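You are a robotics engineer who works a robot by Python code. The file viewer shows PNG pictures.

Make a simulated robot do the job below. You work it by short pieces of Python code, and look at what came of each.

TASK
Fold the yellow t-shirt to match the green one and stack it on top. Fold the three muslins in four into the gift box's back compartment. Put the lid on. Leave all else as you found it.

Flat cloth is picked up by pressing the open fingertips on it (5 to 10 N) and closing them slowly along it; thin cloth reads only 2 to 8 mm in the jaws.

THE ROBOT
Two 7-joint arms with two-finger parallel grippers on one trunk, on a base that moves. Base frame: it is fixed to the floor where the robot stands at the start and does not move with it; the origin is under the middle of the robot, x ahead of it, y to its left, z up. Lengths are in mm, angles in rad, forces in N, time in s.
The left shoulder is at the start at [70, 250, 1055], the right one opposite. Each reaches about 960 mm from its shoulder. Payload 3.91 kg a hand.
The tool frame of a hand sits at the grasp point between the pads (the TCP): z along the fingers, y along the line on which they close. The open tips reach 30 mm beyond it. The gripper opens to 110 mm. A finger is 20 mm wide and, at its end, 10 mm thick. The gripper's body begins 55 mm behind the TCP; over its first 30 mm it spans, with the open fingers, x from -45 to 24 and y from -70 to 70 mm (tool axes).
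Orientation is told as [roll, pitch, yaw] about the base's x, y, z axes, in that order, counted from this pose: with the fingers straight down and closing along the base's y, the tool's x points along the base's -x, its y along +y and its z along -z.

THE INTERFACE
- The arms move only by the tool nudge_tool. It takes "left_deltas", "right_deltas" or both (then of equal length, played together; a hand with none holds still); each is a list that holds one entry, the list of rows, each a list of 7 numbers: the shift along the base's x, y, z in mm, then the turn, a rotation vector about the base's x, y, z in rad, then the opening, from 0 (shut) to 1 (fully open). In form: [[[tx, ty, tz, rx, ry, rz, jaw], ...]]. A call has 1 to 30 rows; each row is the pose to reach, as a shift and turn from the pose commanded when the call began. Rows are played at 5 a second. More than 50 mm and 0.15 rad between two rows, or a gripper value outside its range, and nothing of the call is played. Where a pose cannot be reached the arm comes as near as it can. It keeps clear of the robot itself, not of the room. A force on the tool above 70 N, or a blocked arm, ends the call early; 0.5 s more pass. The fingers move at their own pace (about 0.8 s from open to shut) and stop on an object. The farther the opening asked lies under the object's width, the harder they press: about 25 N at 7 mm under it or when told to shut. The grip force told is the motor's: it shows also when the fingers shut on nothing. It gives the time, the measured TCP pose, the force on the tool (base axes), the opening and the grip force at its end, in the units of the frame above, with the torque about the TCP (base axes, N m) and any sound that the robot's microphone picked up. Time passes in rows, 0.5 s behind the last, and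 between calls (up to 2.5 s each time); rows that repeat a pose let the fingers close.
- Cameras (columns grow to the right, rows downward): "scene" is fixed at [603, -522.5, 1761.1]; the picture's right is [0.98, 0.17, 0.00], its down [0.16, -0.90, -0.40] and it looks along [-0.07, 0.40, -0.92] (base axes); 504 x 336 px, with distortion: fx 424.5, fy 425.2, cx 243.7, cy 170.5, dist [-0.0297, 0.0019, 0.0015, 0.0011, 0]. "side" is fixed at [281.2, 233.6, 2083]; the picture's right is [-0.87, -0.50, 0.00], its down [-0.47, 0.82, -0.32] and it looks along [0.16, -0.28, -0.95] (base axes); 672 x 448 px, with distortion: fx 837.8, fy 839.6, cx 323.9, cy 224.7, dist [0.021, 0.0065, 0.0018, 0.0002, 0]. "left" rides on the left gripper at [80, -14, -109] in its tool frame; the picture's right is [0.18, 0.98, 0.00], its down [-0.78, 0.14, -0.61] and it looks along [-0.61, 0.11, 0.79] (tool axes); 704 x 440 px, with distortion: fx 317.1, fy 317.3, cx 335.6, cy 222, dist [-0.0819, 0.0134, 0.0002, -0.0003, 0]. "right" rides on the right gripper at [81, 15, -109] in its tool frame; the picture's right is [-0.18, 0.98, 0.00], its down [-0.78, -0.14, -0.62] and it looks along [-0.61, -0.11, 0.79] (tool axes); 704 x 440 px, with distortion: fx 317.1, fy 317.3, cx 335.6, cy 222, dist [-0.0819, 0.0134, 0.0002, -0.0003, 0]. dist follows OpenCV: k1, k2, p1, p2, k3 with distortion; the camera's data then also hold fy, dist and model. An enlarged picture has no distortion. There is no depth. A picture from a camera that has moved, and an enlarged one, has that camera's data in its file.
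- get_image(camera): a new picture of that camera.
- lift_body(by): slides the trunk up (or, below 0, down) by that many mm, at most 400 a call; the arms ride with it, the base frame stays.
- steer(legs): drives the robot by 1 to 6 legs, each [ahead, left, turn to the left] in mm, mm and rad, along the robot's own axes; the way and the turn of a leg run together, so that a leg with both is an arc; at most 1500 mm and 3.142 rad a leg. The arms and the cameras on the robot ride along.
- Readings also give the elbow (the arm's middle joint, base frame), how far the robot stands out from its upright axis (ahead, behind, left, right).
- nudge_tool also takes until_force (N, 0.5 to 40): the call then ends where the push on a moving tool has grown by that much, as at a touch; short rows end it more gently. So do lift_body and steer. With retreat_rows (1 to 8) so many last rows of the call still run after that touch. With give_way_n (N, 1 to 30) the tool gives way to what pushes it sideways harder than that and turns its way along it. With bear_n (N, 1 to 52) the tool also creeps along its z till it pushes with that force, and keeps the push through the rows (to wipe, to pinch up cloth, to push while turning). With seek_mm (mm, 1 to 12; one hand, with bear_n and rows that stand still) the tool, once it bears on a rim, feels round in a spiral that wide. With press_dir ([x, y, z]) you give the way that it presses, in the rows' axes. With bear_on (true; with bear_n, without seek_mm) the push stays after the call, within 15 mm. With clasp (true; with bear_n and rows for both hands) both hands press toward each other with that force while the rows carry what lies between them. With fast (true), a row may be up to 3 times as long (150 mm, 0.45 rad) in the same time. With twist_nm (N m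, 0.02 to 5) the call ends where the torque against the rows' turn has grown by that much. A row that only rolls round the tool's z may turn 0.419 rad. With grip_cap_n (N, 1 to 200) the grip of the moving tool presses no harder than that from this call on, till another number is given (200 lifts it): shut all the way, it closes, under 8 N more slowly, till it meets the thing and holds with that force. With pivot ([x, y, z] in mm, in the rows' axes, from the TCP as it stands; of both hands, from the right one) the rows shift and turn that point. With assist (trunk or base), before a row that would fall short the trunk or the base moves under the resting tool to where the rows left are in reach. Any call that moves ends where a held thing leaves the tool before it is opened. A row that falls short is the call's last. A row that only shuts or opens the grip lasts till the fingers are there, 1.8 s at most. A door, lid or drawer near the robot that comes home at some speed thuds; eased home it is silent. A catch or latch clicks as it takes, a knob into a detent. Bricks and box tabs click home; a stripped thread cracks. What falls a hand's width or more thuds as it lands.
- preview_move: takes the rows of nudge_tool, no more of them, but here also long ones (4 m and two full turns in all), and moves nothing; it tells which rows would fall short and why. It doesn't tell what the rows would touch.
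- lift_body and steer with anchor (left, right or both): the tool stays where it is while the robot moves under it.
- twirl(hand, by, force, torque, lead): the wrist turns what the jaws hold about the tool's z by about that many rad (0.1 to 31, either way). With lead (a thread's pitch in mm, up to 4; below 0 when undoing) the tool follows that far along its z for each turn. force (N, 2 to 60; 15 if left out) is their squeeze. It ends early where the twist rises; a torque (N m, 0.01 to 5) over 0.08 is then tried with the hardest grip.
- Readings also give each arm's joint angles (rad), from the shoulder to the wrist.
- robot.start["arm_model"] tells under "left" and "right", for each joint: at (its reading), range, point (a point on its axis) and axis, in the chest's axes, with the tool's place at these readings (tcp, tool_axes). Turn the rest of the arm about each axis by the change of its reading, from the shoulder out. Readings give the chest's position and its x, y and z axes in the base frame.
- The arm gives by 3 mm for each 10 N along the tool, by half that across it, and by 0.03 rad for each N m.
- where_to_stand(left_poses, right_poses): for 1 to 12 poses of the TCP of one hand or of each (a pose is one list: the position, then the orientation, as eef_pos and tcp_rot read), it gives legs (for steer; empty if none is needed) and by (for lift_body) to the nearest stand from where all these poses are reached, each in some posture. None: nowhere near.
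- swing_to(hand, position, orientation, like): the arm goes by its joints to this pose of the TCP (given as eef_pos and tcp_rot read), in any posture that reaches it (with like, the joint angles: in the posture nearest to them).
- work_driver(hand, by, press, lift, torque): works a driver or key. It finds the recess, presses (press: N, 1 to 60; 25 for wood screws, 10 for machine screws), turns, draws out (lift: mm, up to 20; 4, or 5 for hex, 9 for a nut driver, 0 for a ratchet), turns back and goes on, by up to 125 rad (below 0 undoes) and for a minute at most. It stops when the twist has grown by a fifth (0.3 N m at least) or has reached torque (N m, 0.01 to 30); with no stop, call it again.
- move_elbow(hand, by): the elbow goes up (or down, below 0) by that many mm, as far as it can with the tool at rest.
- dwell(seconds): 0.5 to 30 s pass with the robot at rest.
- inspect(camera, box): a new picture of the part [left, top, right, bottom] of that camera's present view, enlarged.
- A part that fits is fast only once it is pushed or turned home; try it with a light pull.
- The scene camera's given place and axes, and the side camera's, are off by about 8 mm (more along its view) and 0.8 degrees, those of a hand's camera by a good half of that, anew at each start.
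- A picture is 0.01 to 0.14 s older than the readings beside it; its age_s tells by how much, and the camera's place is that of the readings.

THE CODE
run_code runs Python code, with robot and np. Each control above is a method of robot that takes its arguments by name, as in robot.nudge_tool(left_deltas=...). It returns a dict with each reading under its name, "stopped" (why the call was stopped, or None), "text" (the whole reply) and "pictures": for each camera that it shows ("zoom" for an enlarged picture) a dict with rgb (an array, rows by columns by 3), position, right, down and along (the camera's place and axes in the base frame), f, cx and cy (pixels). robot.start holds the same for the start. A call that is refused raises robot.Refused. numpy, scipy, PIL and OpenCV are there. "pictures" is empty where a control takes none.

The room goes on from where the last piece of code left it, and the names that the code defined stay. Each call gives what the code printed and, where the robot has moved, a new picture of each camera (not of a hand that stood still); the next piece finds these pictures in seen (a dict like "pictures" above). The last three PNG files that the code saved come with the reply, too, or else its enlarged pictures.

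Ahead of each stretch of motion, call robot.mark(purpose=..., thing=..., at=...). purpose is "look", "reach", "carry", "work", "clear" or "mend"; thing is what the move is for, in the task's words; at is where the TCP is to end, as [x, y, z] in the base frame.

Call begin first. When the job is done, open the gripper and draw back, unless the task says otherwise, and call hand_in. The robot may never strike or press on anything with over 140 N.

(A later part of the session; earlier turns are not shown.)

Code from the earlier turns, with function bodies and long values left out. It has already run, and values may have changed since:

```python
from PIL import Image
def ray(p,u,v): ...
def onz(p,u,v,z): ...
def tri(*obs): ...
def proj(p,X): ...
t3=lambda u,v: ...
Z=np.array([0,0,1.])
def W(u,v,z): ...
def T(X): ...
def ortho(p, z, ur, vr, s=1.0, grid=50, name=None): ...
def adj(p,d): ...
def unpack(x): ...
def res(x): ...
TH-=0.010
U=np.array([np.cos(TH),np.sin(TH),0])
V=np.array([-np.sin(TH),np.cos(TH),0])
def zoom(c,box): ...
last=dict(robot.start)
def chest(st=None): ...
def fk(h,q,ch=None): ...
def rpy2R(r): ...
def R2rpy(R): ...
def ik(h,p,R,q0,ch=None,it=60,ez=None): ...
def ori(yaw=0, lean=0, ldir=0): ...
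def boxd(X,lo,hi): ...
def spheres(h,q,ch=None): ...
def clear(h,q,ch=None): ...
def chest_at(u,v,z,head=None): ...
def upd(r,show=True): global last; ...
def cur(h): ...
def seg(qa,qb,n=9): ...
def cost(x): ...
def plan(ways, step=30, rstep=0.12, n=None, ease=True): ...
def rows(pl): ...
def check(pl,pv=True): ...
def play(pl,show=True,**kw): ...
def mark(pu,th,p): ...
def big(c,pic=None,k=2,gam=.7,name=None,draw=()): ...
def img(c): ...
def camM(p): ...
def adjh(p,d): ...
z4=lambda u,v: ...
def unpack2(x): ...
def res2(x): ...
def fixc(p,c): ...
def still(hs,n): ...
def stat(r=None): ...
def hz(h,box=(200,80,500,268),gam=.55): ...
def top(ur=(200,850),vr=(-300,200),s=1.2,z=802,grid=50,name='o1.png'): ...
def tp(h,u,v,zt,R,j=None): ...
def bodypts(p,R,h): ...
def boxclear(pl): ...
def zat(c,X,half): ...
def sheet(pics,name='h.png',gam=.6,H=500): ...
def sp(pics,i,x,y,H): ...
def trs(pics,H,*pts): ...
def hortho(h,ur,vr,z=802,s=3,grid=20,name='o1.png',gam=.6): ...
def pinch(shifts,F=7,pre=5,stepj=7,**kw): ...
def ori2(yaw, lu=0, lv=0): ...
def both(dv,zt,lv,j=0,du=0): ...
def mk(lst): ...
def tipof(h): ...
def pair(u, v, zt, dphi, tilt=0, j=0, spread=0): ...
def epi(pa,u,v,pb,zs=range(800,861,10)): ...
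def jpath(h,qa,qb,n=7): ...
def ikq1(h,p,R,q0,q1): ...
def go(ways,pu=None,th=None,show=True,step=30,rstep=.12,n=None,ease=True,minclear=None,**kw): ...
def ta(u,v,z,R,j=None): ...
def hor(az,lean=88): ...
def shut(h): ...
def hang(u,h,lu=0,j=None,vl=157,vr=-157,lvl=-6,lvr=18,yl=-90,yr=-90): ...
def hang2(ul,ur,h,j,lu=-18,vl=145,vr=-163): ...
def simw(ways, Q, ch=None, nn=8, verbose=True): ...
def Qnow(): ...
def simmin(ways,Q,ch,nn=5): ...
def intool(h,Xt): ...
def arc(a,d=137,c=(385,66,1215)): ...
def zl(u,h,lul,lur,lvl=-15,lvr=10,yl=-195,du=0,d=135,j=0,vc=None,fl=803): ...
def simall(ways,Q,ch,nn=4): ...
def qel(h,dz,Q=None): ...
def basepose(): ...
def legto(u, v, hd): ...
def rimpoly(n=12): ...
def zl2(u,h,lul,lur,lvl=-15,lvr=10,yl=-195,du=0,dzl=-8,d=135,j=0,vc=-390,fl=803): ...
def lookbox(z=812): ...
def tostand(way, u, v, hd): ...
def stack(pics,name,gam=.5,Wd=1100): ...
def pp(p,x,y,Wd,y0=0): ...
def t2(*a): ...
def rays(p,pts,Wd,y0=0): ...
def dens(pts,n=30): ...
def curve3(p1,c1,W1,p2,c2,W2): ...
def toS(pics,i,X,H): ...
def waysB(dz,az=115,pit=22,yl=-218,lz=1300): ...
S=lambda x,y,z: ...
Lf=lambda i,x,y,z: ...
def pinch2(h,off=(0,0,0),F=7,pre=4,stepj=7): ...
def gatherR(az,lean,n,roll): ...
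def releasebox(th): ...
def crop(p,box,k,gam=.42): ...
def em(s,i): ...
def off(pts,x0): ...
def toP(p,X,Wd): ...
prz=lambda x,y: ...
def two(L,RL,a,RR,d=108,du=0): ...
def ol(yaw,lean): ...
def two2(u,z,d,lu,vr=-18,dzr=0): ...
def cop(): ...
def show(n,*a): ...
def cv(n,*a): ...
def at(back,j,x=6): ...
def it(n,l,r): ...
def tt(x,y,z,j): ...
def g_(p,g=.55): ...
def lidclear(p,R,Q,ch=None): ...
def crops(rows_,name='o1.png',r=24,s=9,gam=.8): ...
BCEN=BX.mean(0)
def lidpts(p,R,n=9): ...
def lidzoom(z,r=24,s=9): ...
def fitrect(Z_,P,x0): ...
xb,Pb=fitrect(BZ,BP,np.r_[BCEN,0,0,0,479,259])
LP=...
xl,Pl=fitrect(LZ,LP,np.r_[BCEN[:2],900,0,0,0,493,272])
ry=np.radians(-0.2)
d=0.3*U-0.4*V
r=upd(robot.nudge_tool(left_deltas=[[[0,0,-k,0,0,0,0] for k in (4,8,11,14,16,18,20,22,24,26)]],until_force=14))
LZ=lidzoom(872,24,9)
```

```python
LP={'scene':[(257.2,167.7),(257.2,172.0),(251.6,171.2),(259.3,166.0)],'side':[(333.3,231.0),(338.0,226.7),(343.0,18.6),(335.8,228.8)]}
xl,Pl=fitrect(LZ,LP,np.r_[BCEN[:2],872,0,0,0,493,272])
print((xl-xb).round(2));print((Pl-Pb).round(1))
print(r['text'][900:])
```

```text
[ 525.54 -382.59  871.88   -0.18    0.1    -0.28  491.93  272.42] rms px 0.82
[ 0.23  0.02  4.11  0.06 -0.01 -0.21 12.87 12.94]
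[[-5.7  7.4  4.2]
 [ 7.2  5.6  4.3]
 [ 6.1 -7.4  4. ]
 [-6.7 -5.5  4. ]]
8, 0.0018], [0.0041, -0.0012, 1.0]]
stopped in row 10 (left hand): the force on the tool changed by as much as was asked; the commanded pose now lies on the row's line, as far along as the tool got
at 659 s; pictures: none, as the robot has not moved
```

```python
pL,RL=cur('left')
pl={'left':[(pL,RL,52),(pL+Z*1,RL,64),(pL+Z*10,RL,72),(pL+Z*32,RL,76),(pL+Z*62-U*6,RL,76),(pL+Z*92-U*22+V*2,RL,76),(pL+Z*116-U*48+V*6,RL,76),(pL+Z*130-U*76+V*10,RL,76),(pL+Z*135-U*92+V*12,RL,76)]}
t=check(pl)
if 'every' in t:
    mark('clear','lid',pl['left'][-1][0]);r=play(pl)
LZ=lidzoom(872,24,9)
```

```text
chk left 9 rows {'shelf': 34, 'wall': 189, 'box': 89, 'table': 160, 'lid': 44} err 0.0 q [ 1.62  0.15 -1.67  1.73  1.59 -1.47 -1.57]
 arms apart 183
 pv: every row is in reach
L uvz [ 429.7 -372.1 1040.5] z [ 0. -0. -1.] x [ 1.   -0.01  0.  ] F [ 0.9  0.4 -0.6] op 76.0 g 0.1 
   q [ 1.62  0.15 -1.66  1.74  1.59 -1.48 -1.56] elb [ 409.   -1. 1266.] [77, 284, 226, 297, 62]
R uvz [ 492.2 -661.5  978.1] z [ 0.    0.31 -0.95] x [ 0.   -0.95 -0.31] F [-0.1  0.3  0.1] op 40.3 g 0.1 
   q [ 1.7   1.17 -1.97  1.78  1.85 -1.12 -1.08] elb [ 182. -902. 1264.] [541, 258, 219, 241, 592]
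chest [ -54. -293. 1248.] t 662.0
at 662 s; pictures: scene, left, side, o1.png
```

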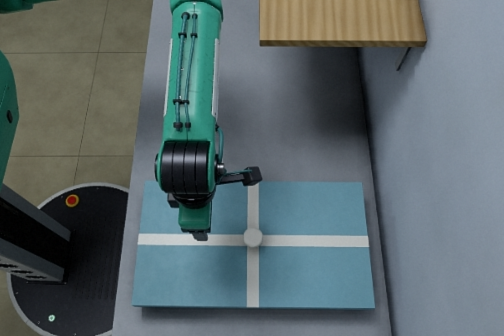

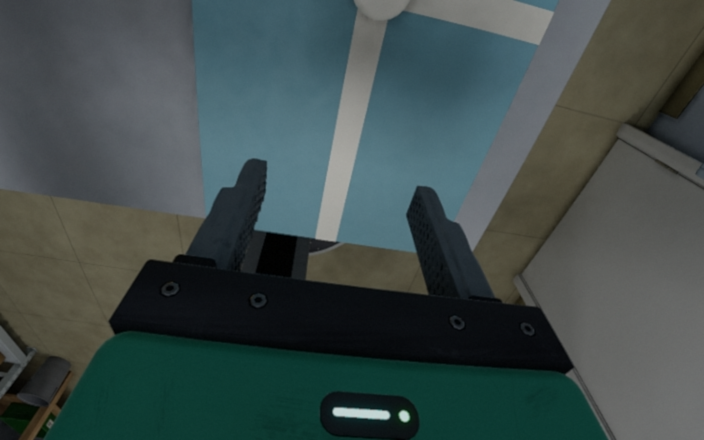

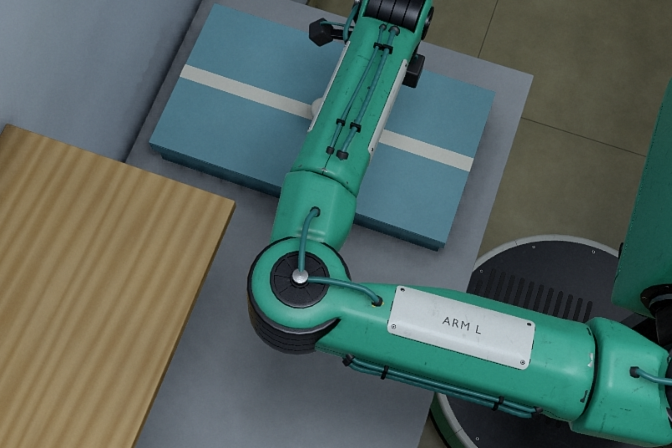

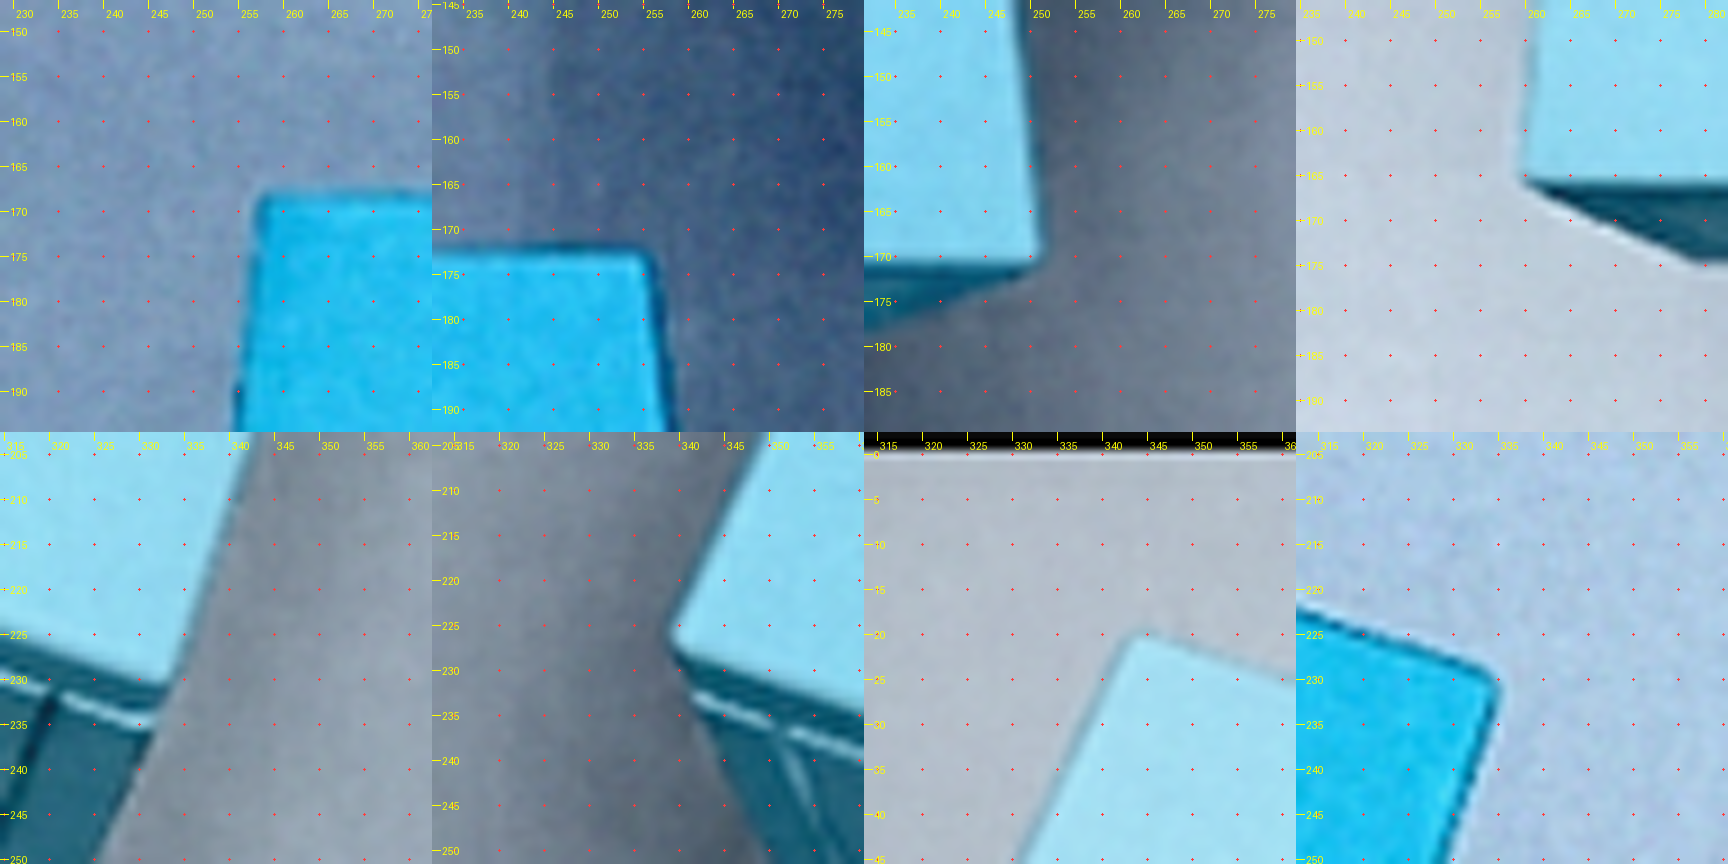

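```python
S0=robot.start['pictures']
sheet([S0['scene'],img('scene')],H=500,gam=.85,name='o1.png');sheet([S0['side'],img('side')],H=500,gam=.85,name='o2.png')
```

```text
at 662 s; pictures: o1.png, o2.png
```

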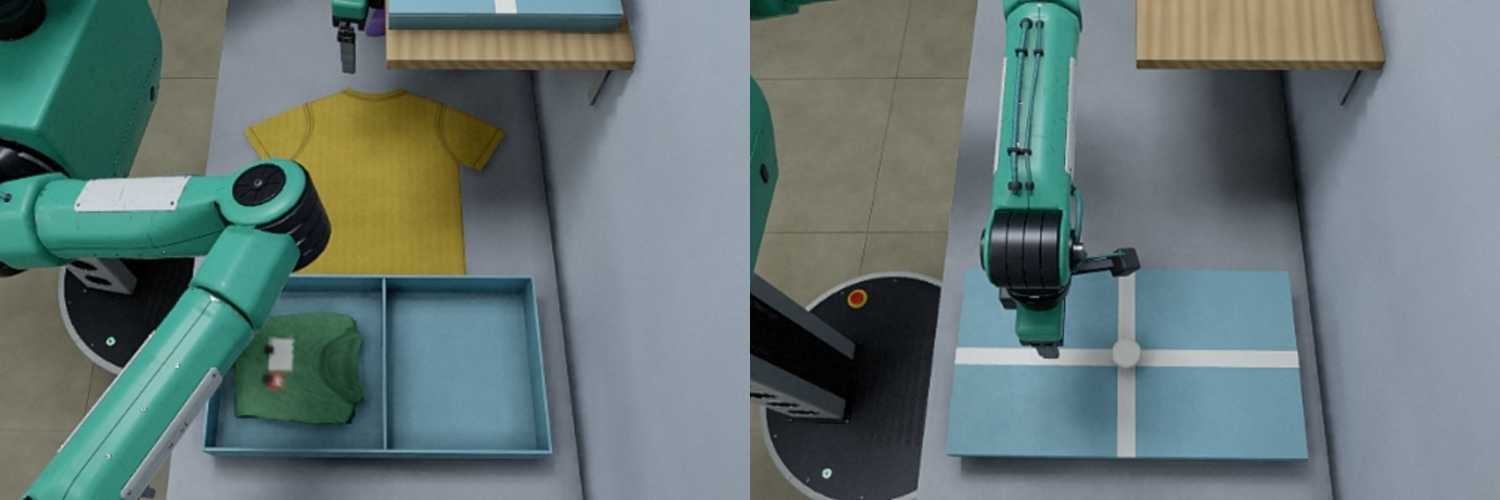

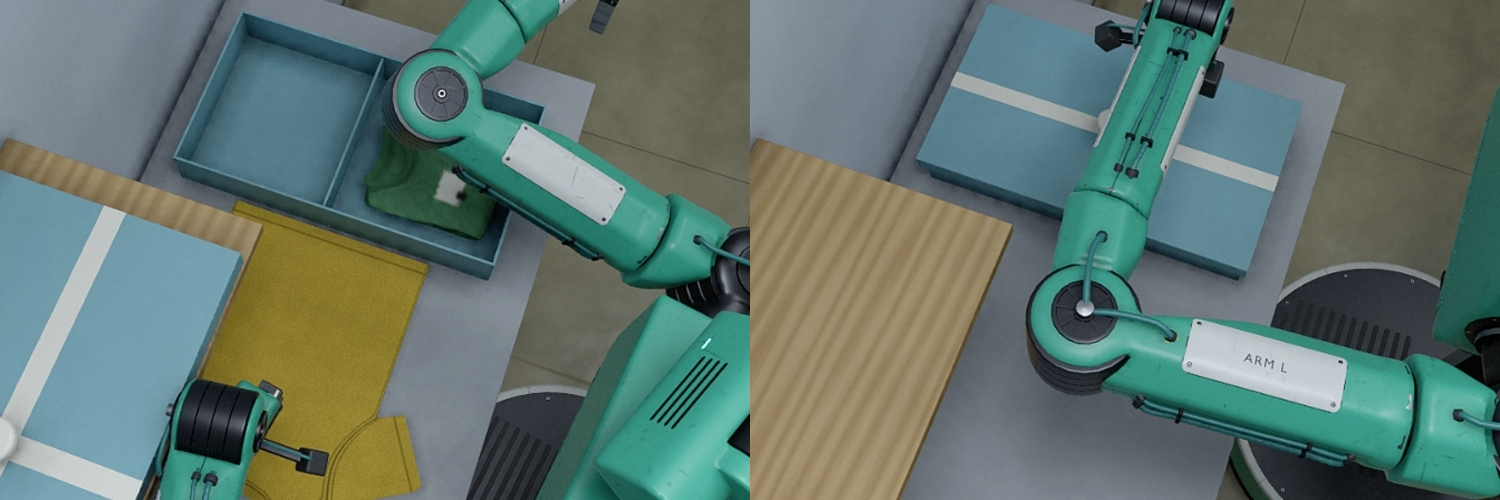

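Request:
hand_in()

```text
Handed in.
```

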